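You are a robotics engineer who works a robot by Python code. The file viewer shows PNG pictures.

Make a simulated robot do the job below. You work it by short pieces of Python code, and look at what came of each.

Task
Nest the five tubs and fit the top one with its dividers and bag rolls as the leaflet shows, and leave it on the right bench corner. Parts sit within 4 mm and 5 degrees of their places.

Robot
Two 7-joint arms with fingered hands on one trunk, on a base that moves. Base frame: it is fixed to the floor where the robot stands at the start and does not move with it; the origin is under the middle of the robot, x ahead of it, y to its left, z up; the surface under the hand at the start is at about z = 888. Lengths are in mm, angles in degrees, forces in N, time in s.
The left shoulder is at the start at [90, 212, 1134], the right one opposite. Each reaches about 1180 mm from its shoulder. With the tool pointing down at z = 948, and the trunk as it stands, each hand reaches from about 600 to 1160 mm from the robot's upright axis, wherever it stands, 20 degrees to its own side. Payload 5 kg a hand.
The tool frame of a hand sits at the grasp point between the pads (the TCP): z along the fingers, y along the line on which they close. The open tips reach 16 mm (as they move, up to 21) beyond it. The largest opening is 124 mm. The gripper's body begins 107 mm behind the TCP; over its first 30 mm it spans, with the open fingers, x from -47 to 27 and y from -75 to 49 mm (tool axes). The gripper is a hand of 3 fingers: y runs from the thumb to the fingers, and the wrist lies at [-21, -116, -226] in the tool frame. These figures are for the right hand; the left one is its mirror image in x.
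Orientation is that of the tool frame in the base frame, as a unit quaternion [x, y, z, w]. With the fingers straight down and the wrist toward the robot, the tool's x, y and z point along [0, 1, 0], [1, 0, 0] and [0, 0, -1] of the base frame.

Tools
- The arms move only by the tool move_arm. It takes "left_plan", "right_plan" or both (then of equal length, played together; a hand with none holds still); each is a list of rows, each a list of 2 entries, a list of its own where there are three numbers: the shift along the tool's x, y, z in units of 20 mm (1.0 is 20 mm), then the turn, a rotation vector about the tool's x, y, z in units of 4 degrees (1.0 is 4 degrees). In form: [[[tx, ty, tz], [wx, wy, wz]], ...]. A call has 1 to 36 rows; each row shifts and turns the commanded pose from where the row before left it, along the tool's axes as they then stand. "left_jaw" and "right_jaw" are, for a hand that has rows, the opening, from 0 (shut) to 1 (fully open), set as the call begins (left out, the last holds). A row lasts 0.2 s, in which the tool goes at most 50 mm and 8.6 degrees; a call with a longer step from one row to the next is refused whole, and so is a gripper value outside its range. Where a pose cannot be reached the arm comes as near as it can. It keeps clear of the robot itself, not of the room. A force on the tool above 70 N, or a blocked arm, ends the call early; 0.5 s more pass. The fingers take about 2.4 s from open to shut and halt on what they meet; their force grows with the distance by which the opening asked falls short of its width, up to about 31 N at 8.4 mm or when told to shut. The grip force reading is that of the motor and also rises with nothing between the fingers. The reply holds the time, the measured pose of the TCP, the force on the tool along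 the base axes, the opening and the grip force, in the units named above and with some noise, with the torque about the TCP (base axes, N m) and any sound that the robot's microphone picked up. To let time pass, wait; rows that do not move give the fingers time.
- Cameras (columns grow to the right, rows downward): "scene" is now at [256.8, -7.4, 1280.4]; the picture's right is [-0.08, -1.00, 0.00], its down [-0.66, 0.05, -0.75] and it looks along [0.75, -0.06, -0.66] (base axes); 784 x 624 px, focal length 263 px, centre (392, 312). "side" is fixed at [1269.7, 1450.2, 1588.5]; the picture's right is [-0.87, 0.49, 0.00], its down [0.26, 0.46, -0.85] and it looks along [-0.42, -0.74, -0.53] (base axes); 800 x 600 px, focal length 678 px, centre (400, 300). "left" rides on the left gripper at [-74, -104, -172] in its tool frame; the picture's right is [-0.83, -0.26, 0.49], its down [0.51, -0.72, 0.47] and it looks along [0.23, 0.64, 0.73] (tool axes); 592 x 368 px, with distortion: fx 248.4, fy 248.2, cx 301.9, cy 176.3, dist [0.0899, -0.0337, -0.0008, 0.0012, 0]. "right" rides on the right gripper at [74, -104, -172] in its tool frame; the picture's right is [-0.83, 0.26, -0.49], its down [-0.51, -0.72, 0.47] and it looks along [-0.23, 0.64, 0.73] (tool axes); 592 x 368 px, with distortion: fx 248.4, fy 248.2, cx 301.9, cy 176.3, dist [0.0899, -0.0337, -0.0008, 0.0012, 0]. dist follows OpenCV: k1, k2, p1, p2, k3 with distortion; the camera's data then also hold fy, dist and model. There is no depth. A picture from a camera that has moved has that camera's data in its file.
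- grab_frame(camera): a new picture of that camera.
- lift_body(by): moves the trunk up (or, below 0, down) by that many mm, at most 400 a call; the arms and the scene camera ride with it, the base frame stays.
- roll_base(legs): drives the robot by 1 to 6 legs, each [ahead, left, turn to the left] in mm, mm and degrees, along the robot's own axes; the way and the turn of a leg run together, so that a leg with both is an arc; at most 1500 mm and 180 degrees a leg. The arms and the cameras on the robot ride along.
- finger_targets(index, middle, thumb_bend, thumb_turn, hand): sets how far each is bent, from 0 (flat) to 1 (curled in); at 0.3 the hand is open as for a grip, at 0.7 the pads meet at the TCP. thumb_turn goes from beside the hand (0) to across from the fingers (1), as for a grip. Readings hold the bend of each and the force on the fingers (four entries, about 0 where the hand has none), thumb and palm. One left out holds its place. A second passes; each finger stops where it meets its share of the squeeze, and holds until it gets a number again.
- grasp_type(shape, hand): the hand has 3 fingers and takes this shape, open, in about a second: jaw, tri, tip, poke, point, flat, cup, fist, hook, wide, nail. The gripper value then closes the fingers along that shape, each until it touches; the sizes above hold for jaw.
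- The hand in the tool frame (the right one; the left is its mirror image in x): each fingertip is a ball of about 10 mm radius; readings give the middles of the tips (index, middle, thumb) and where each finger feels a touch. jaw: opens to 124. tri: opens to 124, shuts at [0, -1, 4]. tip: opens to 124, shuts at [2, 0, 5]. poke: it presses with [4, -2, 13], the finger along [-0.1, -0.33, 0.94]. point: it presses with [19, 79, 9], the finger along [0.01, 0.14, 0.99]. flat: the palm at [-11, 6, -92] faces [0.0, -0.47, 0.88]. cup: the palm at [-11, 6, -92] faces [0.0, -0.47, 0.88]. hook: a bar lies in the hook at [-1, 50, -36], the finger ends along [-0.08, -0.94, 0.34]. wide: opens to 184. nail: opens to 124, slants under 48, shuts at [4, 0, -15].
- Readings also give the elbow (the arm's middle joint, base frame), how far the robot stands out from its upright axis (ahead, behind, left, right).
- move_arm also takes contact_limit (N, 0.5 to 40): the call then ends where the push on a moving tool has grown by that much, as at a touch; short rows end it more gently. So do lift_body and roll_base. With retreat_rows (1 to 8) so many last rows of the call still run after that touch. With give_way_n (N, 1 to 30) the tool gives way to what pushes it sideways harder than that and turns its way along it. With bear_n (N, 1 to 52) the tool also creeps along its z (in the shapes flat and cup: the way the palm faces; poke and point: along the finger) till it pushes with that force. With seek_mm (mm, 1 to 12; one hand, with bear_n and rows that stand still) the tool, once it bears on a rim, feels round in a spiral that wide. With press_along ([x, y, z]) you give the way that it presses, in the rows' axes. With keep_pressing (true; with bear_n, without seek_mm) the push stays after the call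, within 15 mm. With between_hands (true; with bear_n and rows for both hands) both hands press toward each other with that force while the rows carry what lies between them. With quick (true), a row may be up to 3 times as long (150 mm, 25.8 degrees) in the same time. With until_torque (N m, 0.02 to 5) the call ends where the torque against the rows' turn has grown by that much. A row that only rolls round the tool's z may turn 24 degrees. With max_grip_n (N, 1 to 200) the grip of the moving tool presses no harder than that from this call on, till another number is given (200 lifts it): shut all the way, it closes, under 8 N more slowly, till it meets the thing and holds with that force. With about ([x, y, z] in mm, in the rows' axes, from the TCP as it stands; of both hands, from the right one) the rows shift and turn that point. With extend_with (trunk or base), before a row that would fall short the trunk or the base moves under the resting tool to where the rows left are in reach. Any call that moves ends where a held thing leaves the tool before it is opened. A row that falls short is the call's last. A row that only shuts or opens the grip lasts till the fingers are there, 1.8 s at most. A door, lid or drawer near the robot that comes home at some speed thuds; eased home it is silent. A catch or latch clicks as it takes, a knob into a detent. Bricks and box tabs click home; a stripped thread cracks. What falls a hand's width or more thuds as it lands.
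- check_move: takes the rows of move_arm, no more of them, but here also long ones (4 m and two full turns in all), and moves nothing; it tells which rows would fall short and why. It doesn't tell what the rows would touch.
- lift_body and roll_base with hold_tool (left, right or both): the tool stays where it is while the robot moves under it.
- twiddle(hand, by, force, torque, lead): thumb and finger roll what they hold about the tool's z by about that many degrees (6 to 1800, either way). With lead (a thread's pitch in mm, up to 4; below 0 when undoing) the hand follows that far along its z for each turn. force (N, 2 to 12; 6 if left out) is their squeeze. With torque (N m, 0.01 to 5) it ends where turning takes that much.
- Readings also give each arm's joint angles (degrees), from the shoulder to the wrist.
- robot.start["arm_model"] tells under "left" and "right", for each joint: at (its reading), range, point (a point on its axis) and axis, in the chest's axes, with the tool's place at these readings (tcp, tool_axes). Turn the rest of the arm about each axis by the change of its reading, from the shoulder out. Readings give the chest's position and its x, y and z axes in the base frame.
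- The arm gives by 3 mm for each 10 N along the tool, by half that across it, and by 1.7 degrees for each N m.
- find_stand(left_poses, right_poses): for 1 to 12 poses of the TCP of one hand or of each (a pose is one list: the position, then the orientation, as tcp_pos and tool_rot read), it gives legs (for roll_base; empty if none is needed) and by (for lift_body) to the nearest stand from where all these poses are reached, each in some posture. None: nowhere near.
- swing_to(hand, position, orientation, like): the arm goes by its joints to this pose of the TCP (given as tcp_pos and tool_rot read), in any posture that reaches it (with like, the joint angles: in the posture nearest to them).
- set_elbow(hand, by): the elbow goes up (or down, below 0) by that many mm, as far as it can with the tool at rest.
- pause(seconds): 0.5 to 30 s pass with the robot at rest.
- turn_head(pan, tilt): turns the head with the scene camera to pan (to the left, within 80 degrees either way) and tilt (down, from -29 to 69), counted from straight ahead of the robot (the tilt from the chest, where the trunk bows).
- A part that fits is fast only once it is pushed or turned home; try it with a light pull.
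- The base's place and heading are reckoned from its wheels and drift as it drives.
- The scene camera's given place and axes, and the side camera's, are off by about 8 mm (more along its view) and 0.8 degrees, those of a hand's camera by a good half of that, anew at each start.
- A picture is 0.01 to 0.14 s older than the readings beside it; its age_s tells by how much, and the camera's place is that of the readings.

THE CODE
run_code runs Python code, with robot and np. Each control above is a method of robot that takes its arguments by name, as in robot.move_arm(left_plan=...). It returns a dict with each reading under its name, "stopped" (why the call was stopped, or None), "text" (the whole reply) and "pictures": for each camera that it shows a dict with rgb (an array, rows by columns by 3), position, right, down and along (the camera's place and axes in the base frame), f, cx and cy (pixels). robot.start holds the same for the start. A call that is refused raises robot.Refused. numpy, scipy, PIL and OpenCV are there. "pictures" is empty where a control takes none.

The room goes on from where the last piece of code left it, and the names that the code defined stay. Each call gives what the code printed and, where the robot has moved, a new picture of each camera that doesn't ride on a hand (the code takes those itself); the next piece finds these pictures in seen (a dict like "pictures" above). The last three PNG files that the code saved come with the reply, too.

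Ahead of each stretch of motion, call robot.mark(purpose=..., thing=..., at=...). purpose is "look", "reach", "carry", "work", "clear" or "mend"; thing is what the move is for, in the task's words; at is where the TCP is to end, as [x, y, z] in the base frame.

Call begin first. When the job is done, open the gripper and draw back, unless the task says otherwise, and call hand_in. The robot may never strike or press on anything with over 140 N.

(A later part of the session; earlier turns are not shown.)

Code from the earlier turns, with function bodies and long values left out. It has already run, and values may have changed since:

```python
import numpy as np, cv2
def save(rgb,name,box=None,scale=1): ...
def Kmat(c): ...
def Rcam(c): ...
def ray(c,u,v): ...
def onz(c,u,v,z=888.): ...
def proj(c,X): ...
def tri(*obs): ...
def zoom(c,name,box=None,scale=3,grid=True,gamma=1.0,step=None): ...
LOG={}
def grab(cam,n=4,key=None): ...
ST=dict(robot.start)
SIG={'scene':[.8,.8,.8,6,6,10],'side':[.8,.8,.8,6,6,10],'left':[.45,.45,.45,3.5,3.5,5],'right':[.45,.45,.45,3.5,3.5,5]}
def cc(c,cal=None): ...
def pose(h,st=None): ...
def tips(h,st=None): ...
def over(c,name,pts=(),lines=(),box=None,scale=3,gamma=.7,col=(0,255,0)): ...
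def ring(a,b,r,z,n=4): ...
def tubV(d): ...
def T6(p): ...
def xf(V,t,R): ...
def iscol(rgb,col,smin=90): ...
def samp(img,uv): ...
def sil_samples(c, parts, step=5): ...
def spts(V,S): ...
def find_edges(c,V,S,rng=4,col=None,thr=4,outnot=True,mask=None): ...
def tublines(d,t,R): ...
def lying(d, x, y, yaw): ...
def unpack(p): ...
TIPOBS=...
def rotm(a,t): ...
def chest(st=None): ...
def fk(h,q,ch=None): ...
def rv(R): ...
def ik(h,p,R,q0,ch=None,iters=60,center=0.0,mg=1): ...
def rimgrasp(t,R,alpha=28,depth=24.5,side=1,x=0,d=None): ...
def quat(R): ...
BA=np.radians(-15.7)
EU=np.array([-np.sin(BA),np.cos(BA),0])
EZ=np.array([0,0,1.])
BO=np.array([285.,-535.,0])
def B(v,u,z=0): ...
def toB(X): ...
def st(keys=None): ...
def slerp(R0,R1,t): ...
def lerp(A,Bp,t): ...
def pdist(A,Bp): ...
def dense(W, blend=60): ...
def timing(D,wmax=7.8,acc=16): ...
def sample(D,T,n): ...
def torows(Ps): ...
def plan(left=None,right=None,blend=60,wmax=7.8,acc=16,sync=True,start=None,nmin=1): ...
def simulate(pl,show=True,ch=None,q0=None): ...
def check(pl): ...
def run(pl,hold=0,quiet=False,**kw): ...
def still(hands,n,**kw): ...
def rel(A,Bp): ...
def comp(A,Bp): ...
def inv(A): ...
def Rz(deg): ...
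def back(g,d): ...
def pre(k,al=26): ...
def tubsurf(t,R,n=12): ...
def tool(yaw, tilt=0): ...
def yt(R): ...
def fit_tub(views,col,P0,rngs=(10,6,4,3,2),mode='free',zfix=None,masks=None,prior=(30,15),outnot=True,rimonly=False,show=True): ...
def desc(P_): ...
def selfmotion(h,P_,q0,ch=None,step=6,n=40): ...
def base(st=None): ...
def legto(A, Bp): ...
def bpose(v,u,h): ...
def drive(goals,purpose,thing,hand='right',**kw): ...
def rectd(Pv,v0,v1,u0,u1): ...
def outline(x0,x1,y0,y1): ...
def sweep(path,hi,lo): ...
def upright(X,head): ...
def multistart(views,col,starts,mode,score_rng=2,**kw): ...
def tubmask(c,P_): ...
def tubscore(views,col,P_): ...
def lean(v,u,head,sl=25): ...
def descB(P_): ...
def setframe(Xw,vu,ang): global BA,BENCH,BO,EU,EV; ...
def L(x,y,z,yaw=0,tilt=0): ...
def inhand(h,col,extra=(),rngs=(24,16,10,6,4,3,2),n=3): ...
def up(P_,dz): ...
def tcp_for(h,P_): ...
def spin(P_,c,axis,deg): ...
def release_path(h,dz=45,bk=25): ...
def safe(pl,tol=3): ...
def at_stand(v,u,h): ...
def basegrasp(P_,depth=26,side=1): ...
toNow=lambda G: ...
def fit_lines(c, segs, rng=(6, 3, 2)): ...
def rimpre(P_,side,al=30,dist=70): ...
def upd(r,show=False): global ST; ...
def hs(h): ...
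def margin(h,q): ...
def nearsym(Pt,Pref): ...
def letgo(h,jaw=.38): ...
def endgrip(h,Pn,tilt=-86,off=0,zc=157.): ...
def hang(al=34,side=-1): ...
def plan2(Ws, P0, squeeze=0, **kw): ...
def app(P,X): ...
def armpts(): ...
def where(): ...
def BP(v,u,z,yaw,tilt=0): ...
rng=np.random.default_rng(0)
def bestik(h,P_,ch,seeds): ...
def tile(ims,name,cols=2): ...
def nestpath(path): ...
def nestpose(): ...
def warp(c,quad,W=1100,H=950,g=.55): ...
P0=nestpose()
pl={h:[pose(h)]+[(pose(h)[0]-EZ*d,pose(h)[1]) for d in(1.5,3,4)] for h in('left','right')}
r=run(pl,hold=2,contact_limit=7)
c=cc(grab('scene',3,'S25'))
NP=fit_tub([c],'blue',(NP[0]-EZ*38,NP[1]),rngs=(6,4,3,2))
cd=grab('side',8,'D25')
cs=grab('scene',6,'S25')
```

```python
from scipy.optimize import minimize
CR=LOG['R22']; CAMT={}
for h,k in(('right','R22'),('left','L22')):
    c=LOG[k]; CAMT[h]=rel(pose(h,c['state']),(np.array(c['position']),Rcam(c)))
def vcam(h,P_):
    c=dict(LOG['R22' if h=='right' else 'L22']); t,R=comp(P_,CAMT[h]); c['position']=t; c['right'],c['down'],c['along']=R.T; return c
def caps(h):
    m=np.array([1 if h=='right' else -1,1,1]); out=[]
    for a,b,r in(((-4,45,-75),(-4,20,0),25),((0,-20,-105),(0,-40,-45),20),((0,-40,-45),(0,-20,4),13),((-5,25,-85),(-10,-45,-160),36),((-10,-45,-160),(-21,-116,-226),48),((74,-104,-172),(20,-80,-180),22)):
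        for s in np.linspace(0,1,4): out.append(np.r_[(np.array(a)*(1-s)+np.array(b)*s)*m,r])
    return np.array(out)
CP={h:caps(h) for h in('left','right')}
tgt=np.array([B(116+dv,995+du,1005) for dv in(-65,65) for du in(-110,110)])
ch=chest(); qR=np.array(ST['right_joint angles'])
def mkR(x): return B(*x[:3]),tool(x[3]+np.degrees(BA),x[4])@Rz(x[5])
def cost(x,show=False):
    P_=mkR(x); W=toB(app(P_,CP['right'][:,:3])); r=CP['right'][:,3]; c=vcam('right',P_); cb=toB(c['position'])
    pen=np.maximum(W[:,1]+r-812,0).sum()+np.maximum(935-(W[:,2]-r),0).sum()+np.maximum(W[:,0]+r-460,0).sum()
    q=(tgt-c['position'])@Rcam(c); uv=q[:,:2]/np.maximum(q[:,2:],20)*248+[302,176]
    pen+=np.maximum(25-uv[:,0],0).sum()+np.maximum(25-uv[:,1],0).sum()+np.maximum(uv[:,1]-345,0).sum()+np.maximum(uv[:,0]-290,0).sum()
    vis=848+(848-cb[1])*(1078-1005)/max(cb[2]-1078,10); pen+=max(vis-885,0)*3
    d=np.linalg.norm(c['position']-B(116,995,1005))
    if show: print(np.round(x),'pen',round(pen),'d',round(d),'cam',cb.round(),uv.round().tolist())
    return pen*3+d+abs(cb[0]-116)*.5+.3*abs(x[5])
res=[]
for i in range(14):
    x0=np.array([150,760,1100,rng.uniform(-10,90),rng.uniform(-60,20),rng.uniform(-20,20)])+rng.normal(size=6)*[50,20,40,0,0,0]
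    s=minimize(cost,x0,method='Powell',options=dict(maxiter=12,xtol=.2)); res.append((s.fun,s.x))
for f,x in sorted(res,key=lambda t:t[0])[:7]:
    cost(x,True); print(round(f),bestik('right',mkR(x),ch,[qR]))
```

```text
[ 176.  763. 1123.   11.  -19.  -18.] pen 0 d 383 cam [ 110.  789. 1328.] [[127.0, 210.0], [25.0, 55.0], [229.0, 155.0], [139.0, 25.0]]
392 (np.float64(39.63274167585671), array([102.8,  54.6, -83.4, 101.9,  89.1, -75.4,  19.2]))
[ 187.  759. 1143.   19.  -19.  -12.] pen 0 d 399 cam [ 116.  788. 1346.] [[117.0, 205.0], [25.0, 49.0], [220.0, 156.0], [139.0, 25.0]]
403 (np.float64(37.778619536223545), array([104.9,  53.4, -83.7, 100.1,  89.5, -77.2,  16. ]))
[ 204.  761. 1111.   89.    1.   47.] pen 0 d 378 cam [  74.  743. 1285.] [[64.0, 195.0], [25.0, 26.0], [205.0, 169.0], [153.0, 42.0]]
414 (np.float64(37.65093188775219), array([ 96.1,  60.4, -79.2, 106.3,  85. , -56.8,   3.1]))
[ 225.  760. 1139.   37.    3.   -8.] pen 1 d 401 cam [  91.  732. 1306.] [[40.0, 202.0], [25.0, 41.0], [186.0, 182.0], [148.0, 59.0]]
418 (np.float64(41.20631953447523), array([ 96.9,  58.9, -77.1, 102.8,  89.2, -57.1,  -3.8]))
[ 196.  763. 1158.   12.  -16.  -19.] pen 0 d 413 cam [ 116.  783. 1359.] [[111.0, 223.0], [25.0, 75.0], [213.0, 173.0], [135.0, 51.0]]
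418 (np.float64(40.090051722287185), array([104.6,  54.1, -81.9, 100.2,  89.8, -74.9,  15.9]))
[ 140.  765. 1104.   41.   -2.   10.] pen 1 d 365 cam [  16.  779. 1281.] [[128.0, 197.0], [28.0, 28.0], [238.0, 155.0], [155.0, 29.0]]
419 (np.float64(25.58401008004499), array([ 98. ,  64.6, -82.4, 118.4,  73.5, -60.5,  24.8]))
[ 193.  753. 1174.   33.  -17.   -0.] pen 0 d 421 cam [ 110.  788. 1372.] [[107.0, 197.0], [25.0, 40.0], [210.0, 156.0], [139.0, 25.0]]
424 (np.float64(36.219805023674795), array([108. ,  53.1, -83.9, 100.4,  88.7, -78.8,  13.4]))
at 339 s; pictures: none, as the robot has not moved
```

```python
def side_now(c,fix=None):
    # side camera (true frame) -> current odometry frame
    c=cc(c); A0=(np.array([285.,-535,0]),Rz(-15.7)); A1=(BO.copy(),Rz(np.degrees(BA))); T=comp(A1,inv(A0))
    d=dict(c); d['position']=app(T,c['position'])
    for k in('right','down','along'): d[k]=T[1]@np.array(c[k])
    return d
cd=side_now(LOG['D25']); cs=cc(LOG['S25'])
for n,pd,ps in(('B1',(353.3,301.7),(250.5,278)),('B2',(363,325),(223,281)),('F4',(429.5,371.5),(157,303.8)),('Aflap',(273.5,333),(278.7,266)),('Acorner',(284,332),(278,270.7))):
    X,e=tri((cd,*pd),(cs,*ps)); print(n,toB(X).round(1),e)
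for n,p in dict(A0=(284,332),A1=(305.5,434.5),Af0=(273.5,333),Af1=(319.5,432),B0=(312.5,327.5),B1=(341.3,428),S1a=(296.5,447.5),S1b=(314,543),S2a=(348,436),S2b=(374,528),S3a=(361,409),S3b=(386,491.5)).items():
    print(n,[toB(onz(cd,*p,z)).round(1) for z in(945,955)])
for n,p in dict(Afb=(279,369),A1b=(307,458.5),Af1b=(320.3,455.5),S2b=(372.5,551.5),S1b=(316,565.5),S3b=(384.5,515),tray=(265.5,363)).items(): print(n,toB(onz(cd,*p,895)).round(1))
```

```text
B1 [ 263.5 1275.6 1023.7] [array([-0.5, -0.4]), array([-0.2,  0.4])]
B2 [ 261.7 1345.8 1024.1] [array([-0.6, -0.5]), array([-0.2,  0.4])]
F4 [ 196.7 1482.7 1025.7] [array([-0.7, -0.4]), array([-0.3,  0.4])]
Aflap [ 392.4 1237.1  959.2] [array([-0.4, -0.4]), array([-0.1,  0.3])]
Acorner [ 374.1 1237.2  956.8] [array([0.4, 0.4]), array([ 0.1, -0.3])]
A0 [array([ 374. , 1218.2,  945. ]), array([ 374.5, 1233.2,  955. ])]
A1 [array([ 369.7, 1477.7,  945. ]), array([ 370.3, 1488.7,  955. ])]
Af0 [array([ 391.5, 1216.9,  945. ]), array([ 391.8, 1232. ,  955. ])]
Af1 [array([ 350.3, 1477.4,  945. ]), array([ 351.2, 1488.4,  955. ])]
B0 [array([ 325.4, 1216.2,  945. ]), array([ 326.7, 1231.3,  955. ])]
B1 [array([ 319.8, 1476.6,  945. ]), array([ 321.1, 1487.7,  955. ])]
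S1a [array([ 384.6, 1500. ,  945. ]), array([ 384.9, 1510.7,  955. ])]
S1b [array([ 382.5, 1660.2,  945. ]), array([ 382.9, 1668.4,  955. ])]
S2a [array([ 313.5, 1494.7,  945. ]), array([ 315. , 1505.5,  955. ])]
S2b [array([ 311.3, 1656. ,  945. ]), array([ 312.8, 1664.3,  955. ])]
S3a [array([ 285.5, 1443.9,  945. ]), array([ 287.4, 1455.4,  955. ])]
S3b [array([ 285.1, 1604.6,  945. ]), array([ 287. , 1613.6,  955. ])]
Afb [ 390.2 1252.3  895. ]
A1b [ 370.7 1472.3  895. ]
Af1b [ 351.5 1471.   895. ]
S2b [ 312.8 1649.   895. ]
S1b [ 382.5 1652.3  895. ]
S3b [ 286.2 1597.6  895. ]
tray [ 411.  1229.8  895. ]
at 339 s; pictures: none, as the robot has not moved
```

```python
def outw(h,d,dz=0):
    p,R=pose(h); z=R[:,2].copy(); z[2]=0; z/=np.linalg.norm(z); return p-z*d+EZ*dz,R
robot.mark(purpose='clear',thing='nested tubs',at=outw('left',26)[0].round().tolist())
pl=plan(left=[(*outw('left',8),4),(*outw('left',26),14)],right=[(*outw('right',8),4),(*outw('right',26),14)]); safe(pl); print(len(pl['left']))
r=run(pl,left_jaw=57/184,right_jaw=41/124); hs('left'); hs('right')
PARK=mkR([187,752,1143,19,-19,-12])
HOV=BP(372,1362,1120,0,0)
l0=pose('left'); r0=pose('right')
WL=[(l0[0]+EZ*75,l0[1]),(B(190,1230,1190),slerp(l0[1],HOV[1],.45)),HOV]
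WR=[(r0[0]+EZ*40-EU*25,slerp(r0[1],PARK[1],.1)),PARK]
pl=plan(left=WL,right=WR); qs=simulate(pl); safe(pl)
def clear(h,Ps,obs):
    out={}
    for k,(lo,hi) in obs.items():
        d=1e9
        for P_ in Ps:
            W=toB(app(P_,CP[h][:,:3])); e=np.maximum(np.maximum(np.array(lo)-W,W-np.array(hi)),0); d=min(d,(np.linalg.norm(e,axis=1)-CP[h][:,3]).min())
        out[k]=round(d)
    return out
OB={'nest':((14,835,889),(218,1155,1078)),'rolls':((176,1252,889),(282,1648,1023)),'rack':((510,0,889),(900,2500,2000)),'scale':((100,1700,889),(500,2100,1000))}
for h in pl: print(h,clear(h,pl[h][2:],OB))
```

```text
5
| left joints allow a turn about the tool's z of: [270.0, -90.0] right joints allow a turn about the tool's z of: [90.0, -270.0]
left off [-1.9 -2.   0.5] ang 0.1
right off [ 0.2  4.  -3.3] ang 0.9
left w 55.9 g 0.1 ff [0.1, 0.0, 0.1, 0.1, 0.1, 0.0] tips [[-7.9, 38.7, 5.4], [14.9, 38.3, 5.4], [-0.7, -39.5, 3.2]] touch None F [0.2, -0.1, 0.1] M [-0.03, 0.01, -0.03]
right w 41.0 g 0.0 ff [0.1, 0.0, 0.1, 0.0, 0.0, 0.1] tips [[9.1, 29.8, 5.3], [-15.4, 30.1, 5.7], [-0.5, -32.1, 4.3]] touch None F [-0.1, -1.2, 0.1] M [-0.03, 0.01, -0.02]
left 21 rows err [0. 0.] q end [ 94.  54. -72.  84.  63. -66.  33.] margin [75. 77. 74. 37. 53. 25. 52.] elbow [ 513. 1012. 1292.]
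right 21 rows err [0. 0.] q end [101.  53. -78. 100.  88. -80.  15.] margin [69. 76. 51. 38. 36. 31. 66.] elbow [ 224. -102. 1326.]
left {'nest': 1, 'rolls': 26, 'rack': 68, 'scale': 319}
right {'nest': 19, 'rolls': 440, 'rack': 235, 'scale': 884}
at 340 s; pictures: scene, side
```

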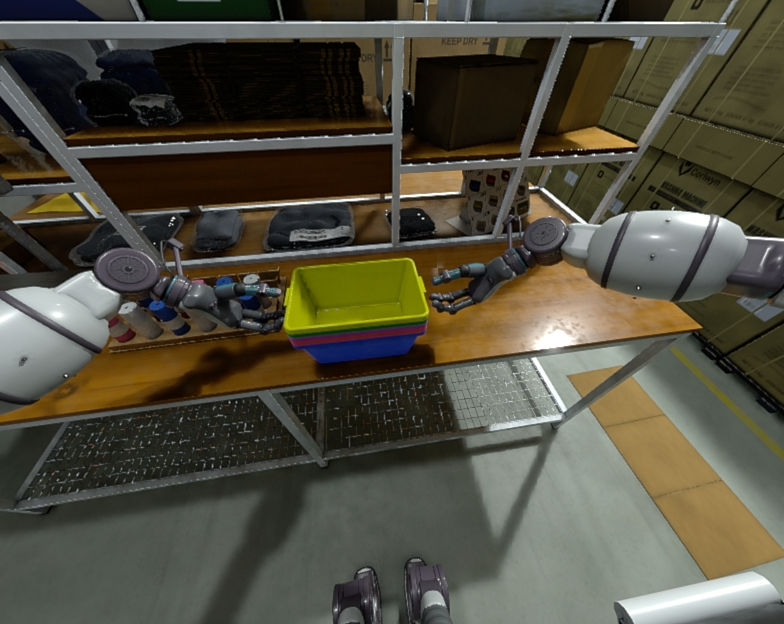

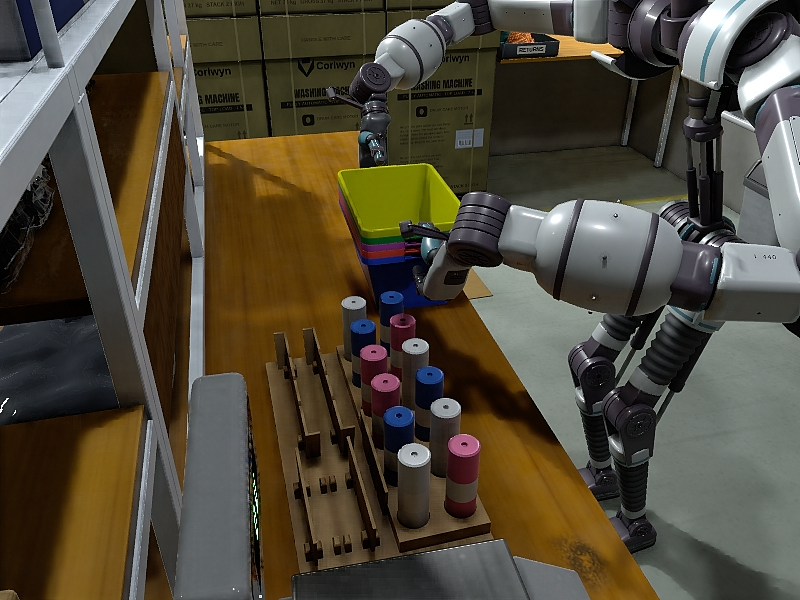

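```python
grab('left',3,'L26'); grab('right',3,'R26'); grab('scene',3,'S26'); grab('side',3,'D26')
WL=[(l0[0]+EZ*75+EU*10,l0[1]),(B(190,1245,1190),slerp(l0[1],HOV[1],.45)),HOV]
pl=plan(left=WL,right=WR); safe(pl)
robot.mark(purpose='reach',thing='long divider',at=HOV[0].round().tolist())
r=run(pl,hold=1,left_jaw=20/184,right_jaw=30/124); hs('left'); hs('right')
cl=grab('left',5,'L27'); cr=grab('right',5,'R27'); cs=grab('scene',5,'S27'); cd=grab('side',5,'D27')
zoom(cl,'a.png',None,2.4,gamma=.7); zoom(cr,'b.png',None,2.4,gamma=.7)
```

```text
| left joints allow a turn about the tool's z of: [100.0, -140.0] right joints allow a turn about the tool's z of: [170.0, -140.0]
left off [-0.4  0.1  1.9] ang 0.4
right off [-0.8 -0.9 -1. ] ang 0.4
left w 19.4 g 0.0 ff [0.1, 0.0, 0.0, 0.0, 0.0, 0.0] tips [[-8.4, 19.4, 4.7], [15.0, 19.2, 3.7], [-0.3, -21.0, 3.9]] touch None F [0.0, 0.4, -0.6] M [0.02, 0.0, -0.06]
right w 29.3 g 0.0 ff [0.0, 0.0, 0.1, 0.1, 0.1, 0.0] tips [[8.8, 25.1, 4.6], [-16.2, 24.6, 3.9], [-0.8, -26.5, 3.5]] touch None F [0.1, -0.3, 0.3] M [-0.01, -0.06, -0.03]
at 345 s; pictures: scene, side, a.png, b.png
```

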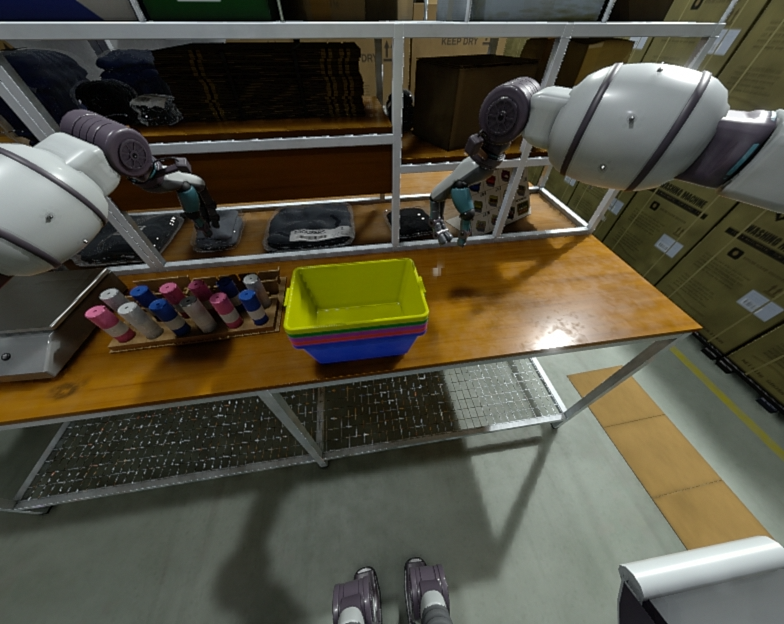

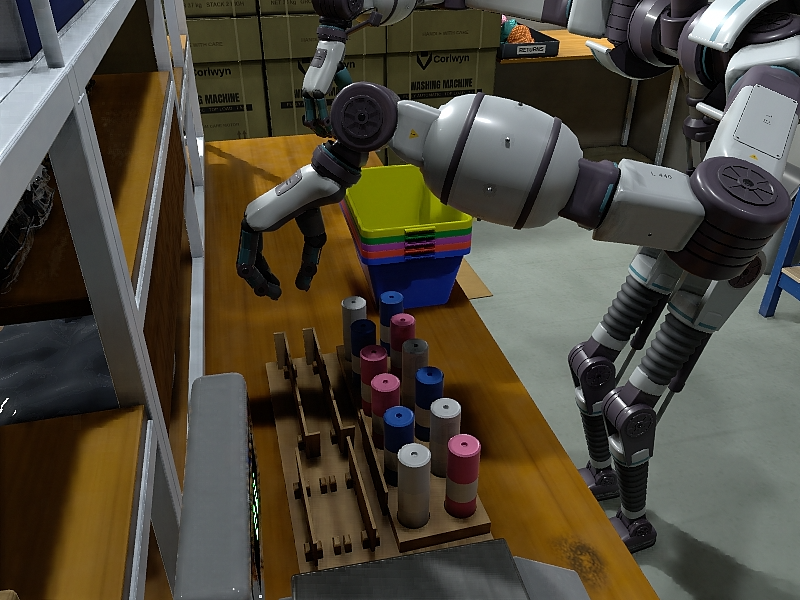

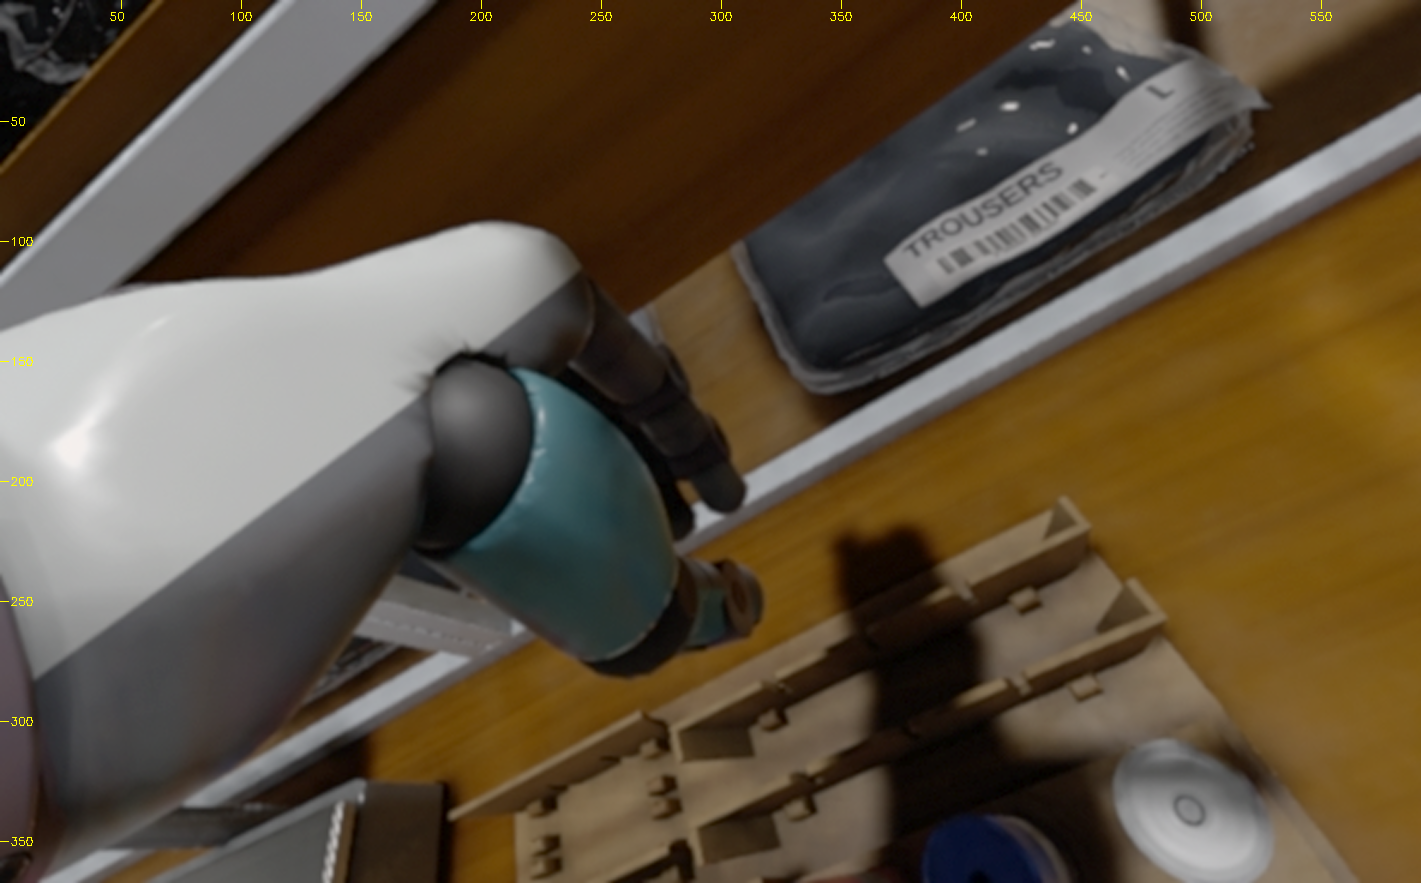

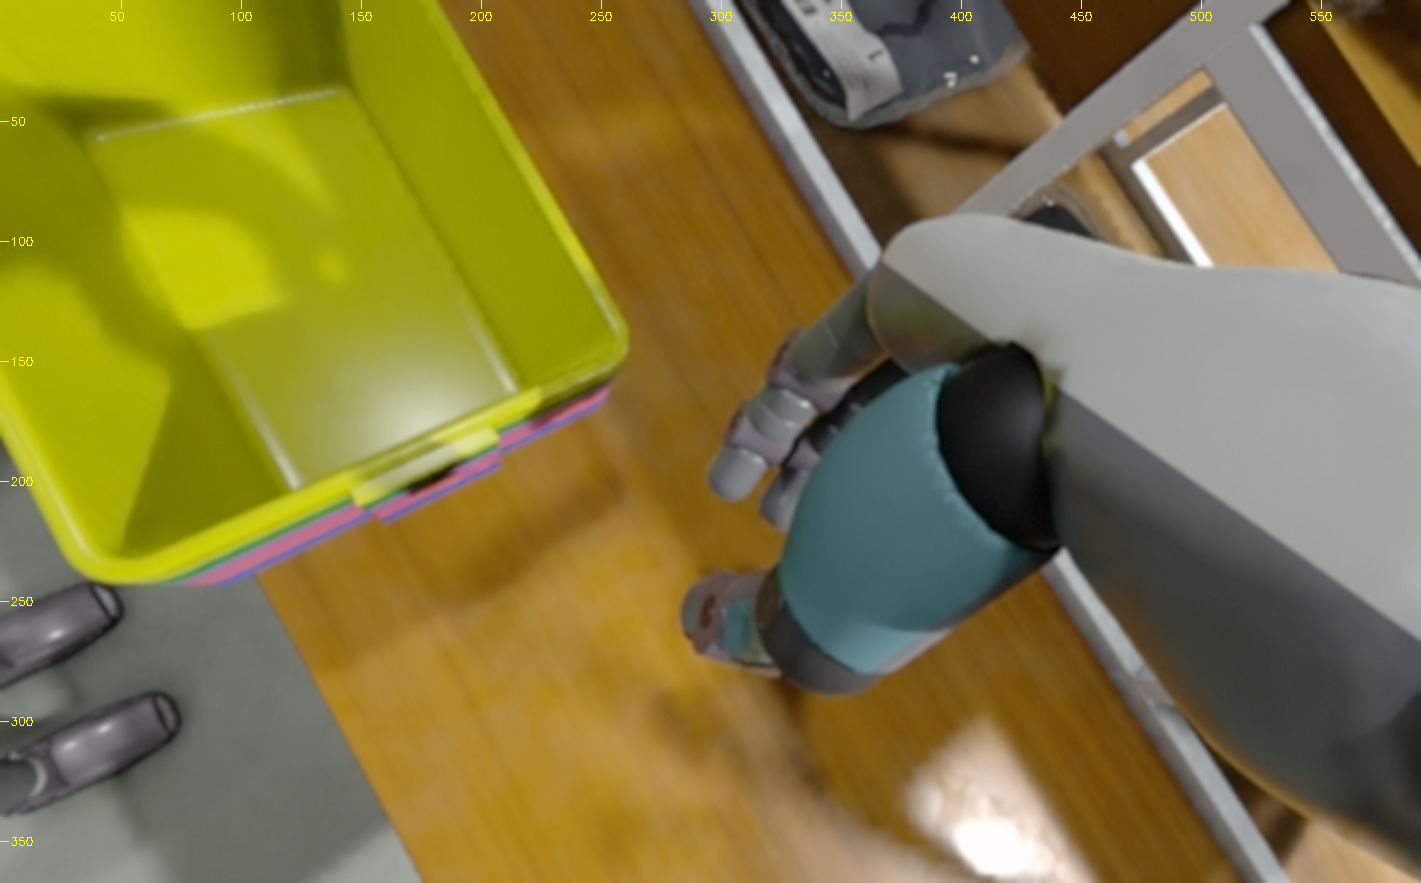

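```python
zoom(cl,'a.png',(370,195,500,320),9,gamma=.6); zoom(cl,'b.png',(180,260,380,368),7,gamma=.55); zoom(cd,'c.png',(225,150,385,320),7,gamma=.55)
```

```text
at 345 s; pictures: a.png, b.png, c.png
```

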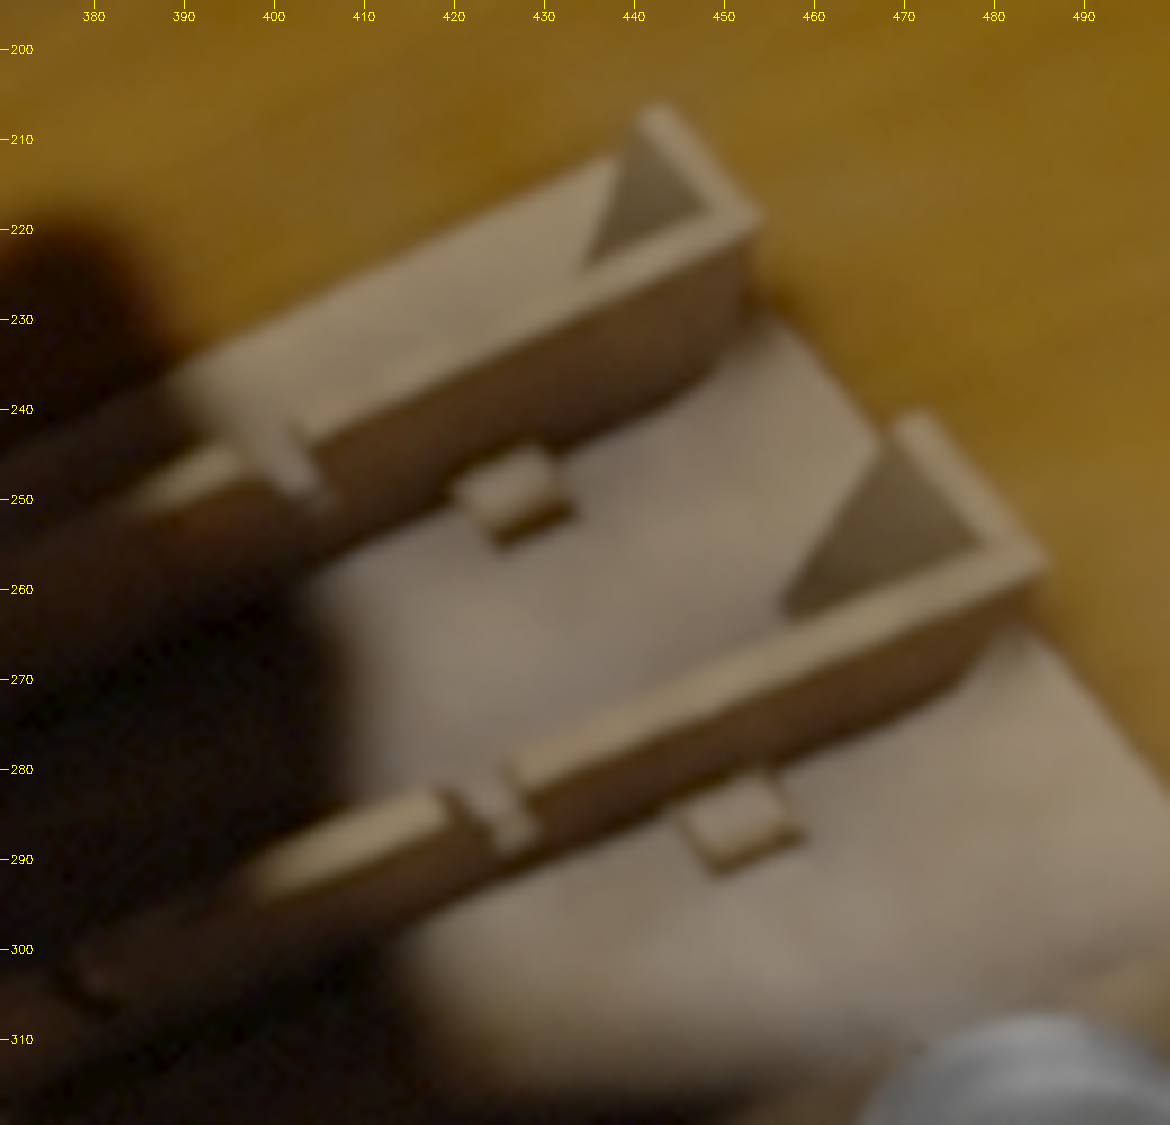

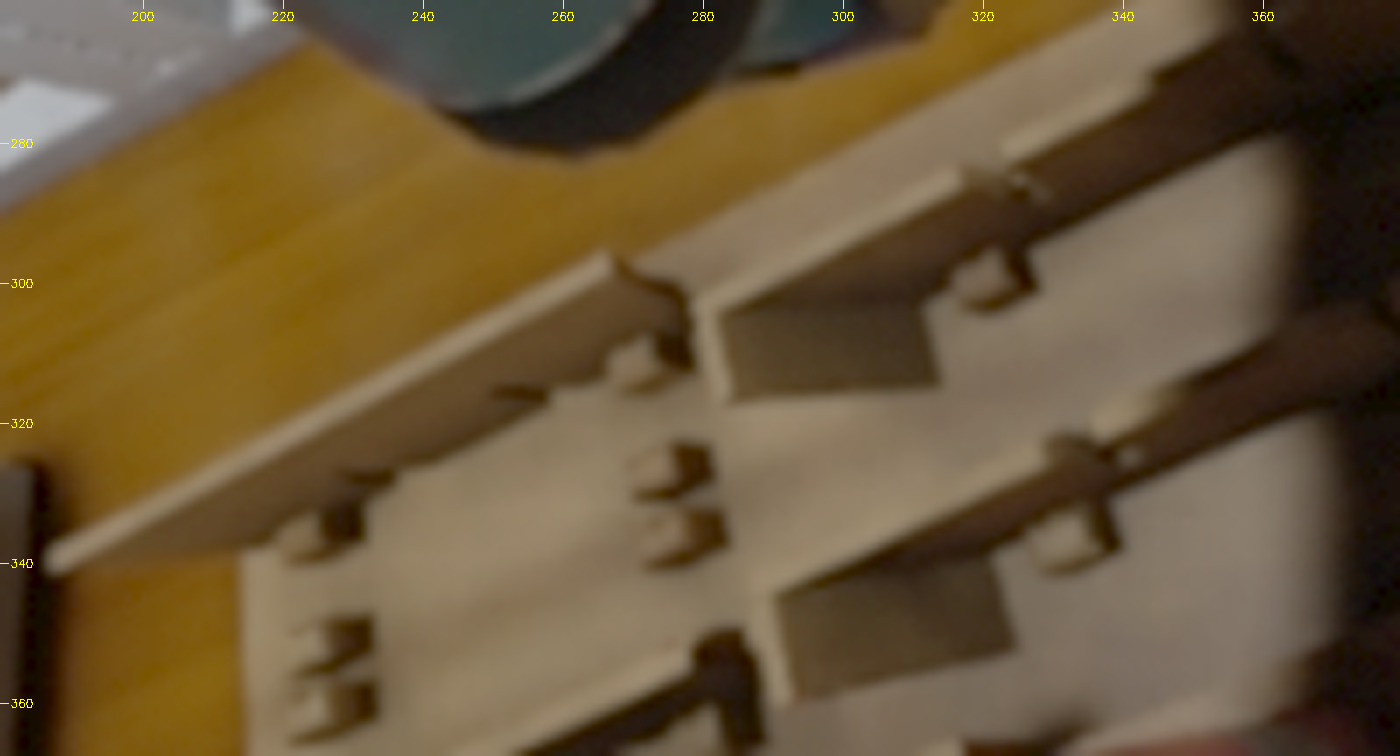

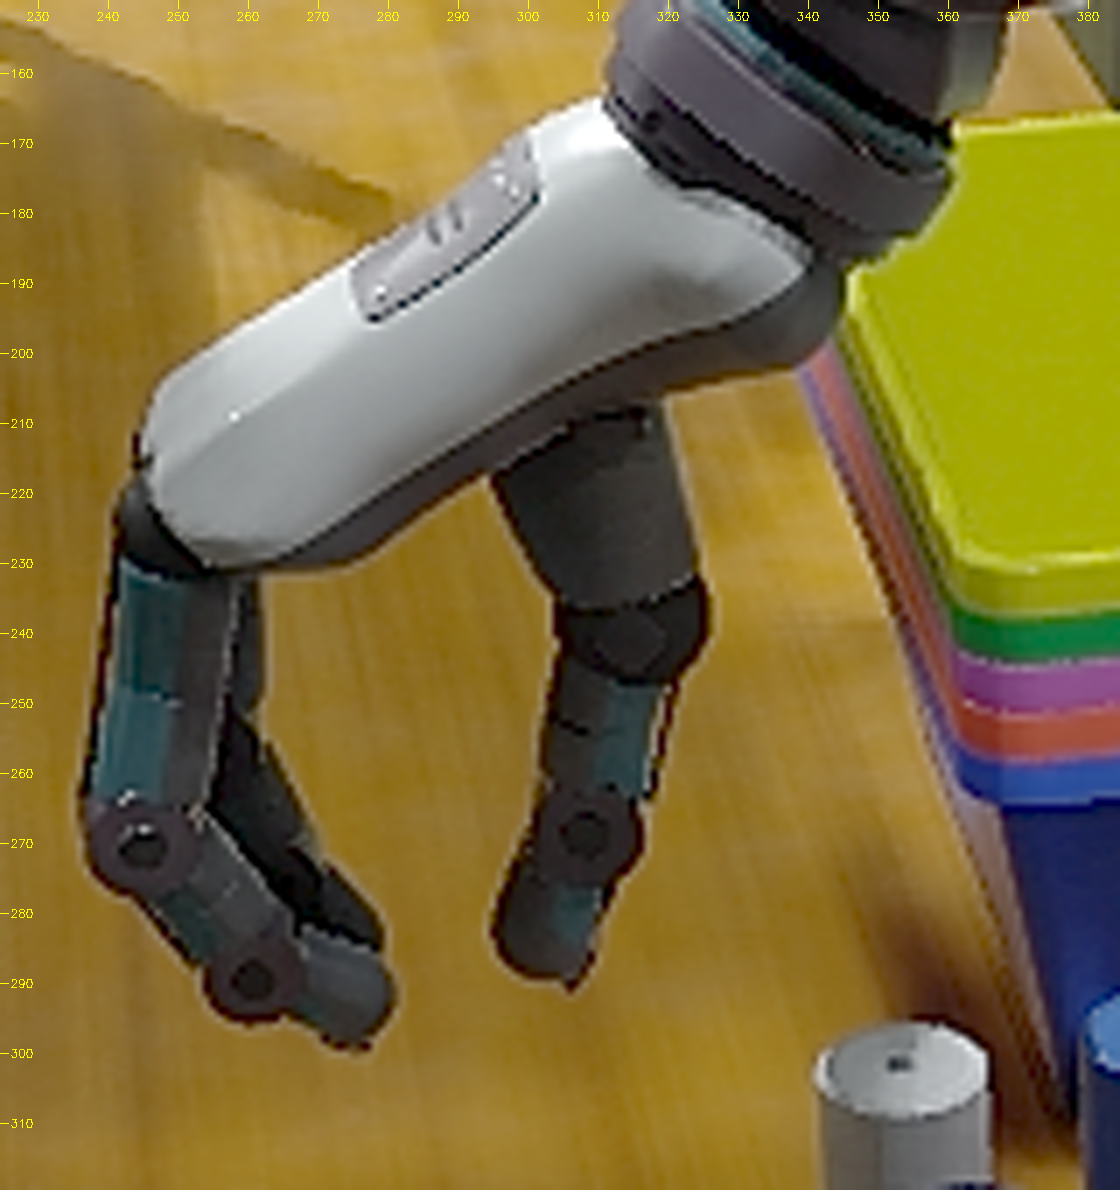

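```python
print(TIPOBS[:3] if isinstance(TIPOBS,list) else TIPOBS, SIG)
ROLL={}
for i,n in enumerate(['F1','F2','F3','F4','F5','F6']): ROLL[n]=B(200-i*.9,1274+i*70,1022)
for i,n in enumerate(['B1','B2','B3','B4','B5','B6']): ROLL[n]=B(262-i*.9,1275+i*70,1022)
over(cc(LOG['S27']),'a.png',pts=list(ROLL.values()),box=(75,260,290,360),scale=7,gamma=.8)
over(side_now(LOG['D27']),'b.png',pts=list(ROLL.values()),box=(330,280,500,480),scale=6,gamma=.7)
ims=[]
for k,box,s in(('S27',(175,180,235,250),9),('S27',(420,185,480,255),9),('L27',(270,170,330,240),9),('R27',(280,170,340,240),9)):
    c=cc(LOG[k]); pts=[app(pose(h,c['state']),t) for h in('left','right') for t in c['state'][h+'_fingertips']]
    ims.append(over(c,None,pts=pts,box=box,scale=s,gamma=.5))
tile(ims,'c.png')
```

```text
[('D0', array([ 621.4,    5.7, 1176.5]), (333.6, 92.3)), ('D0', array([ 764.5,   14.3, 1175.7]), (276.3, 102)), ('D0', array([ 367.9,  592.9, 1142.9]), (595.3, 166.5))] {'scene': [0.8, 0.8, 0.8, 6, 6, 10], 'side': [0.8, 0.8, 0.8, 6, 6, 10], 'left': [0.45, 0.45, 0.45, 3.5, 3.5, 5], 'right': [0.45, 0.45, 0.45, 3.5, 3.5, 5]}
at 345 s; pictures: a.png, b.png, c.png
```

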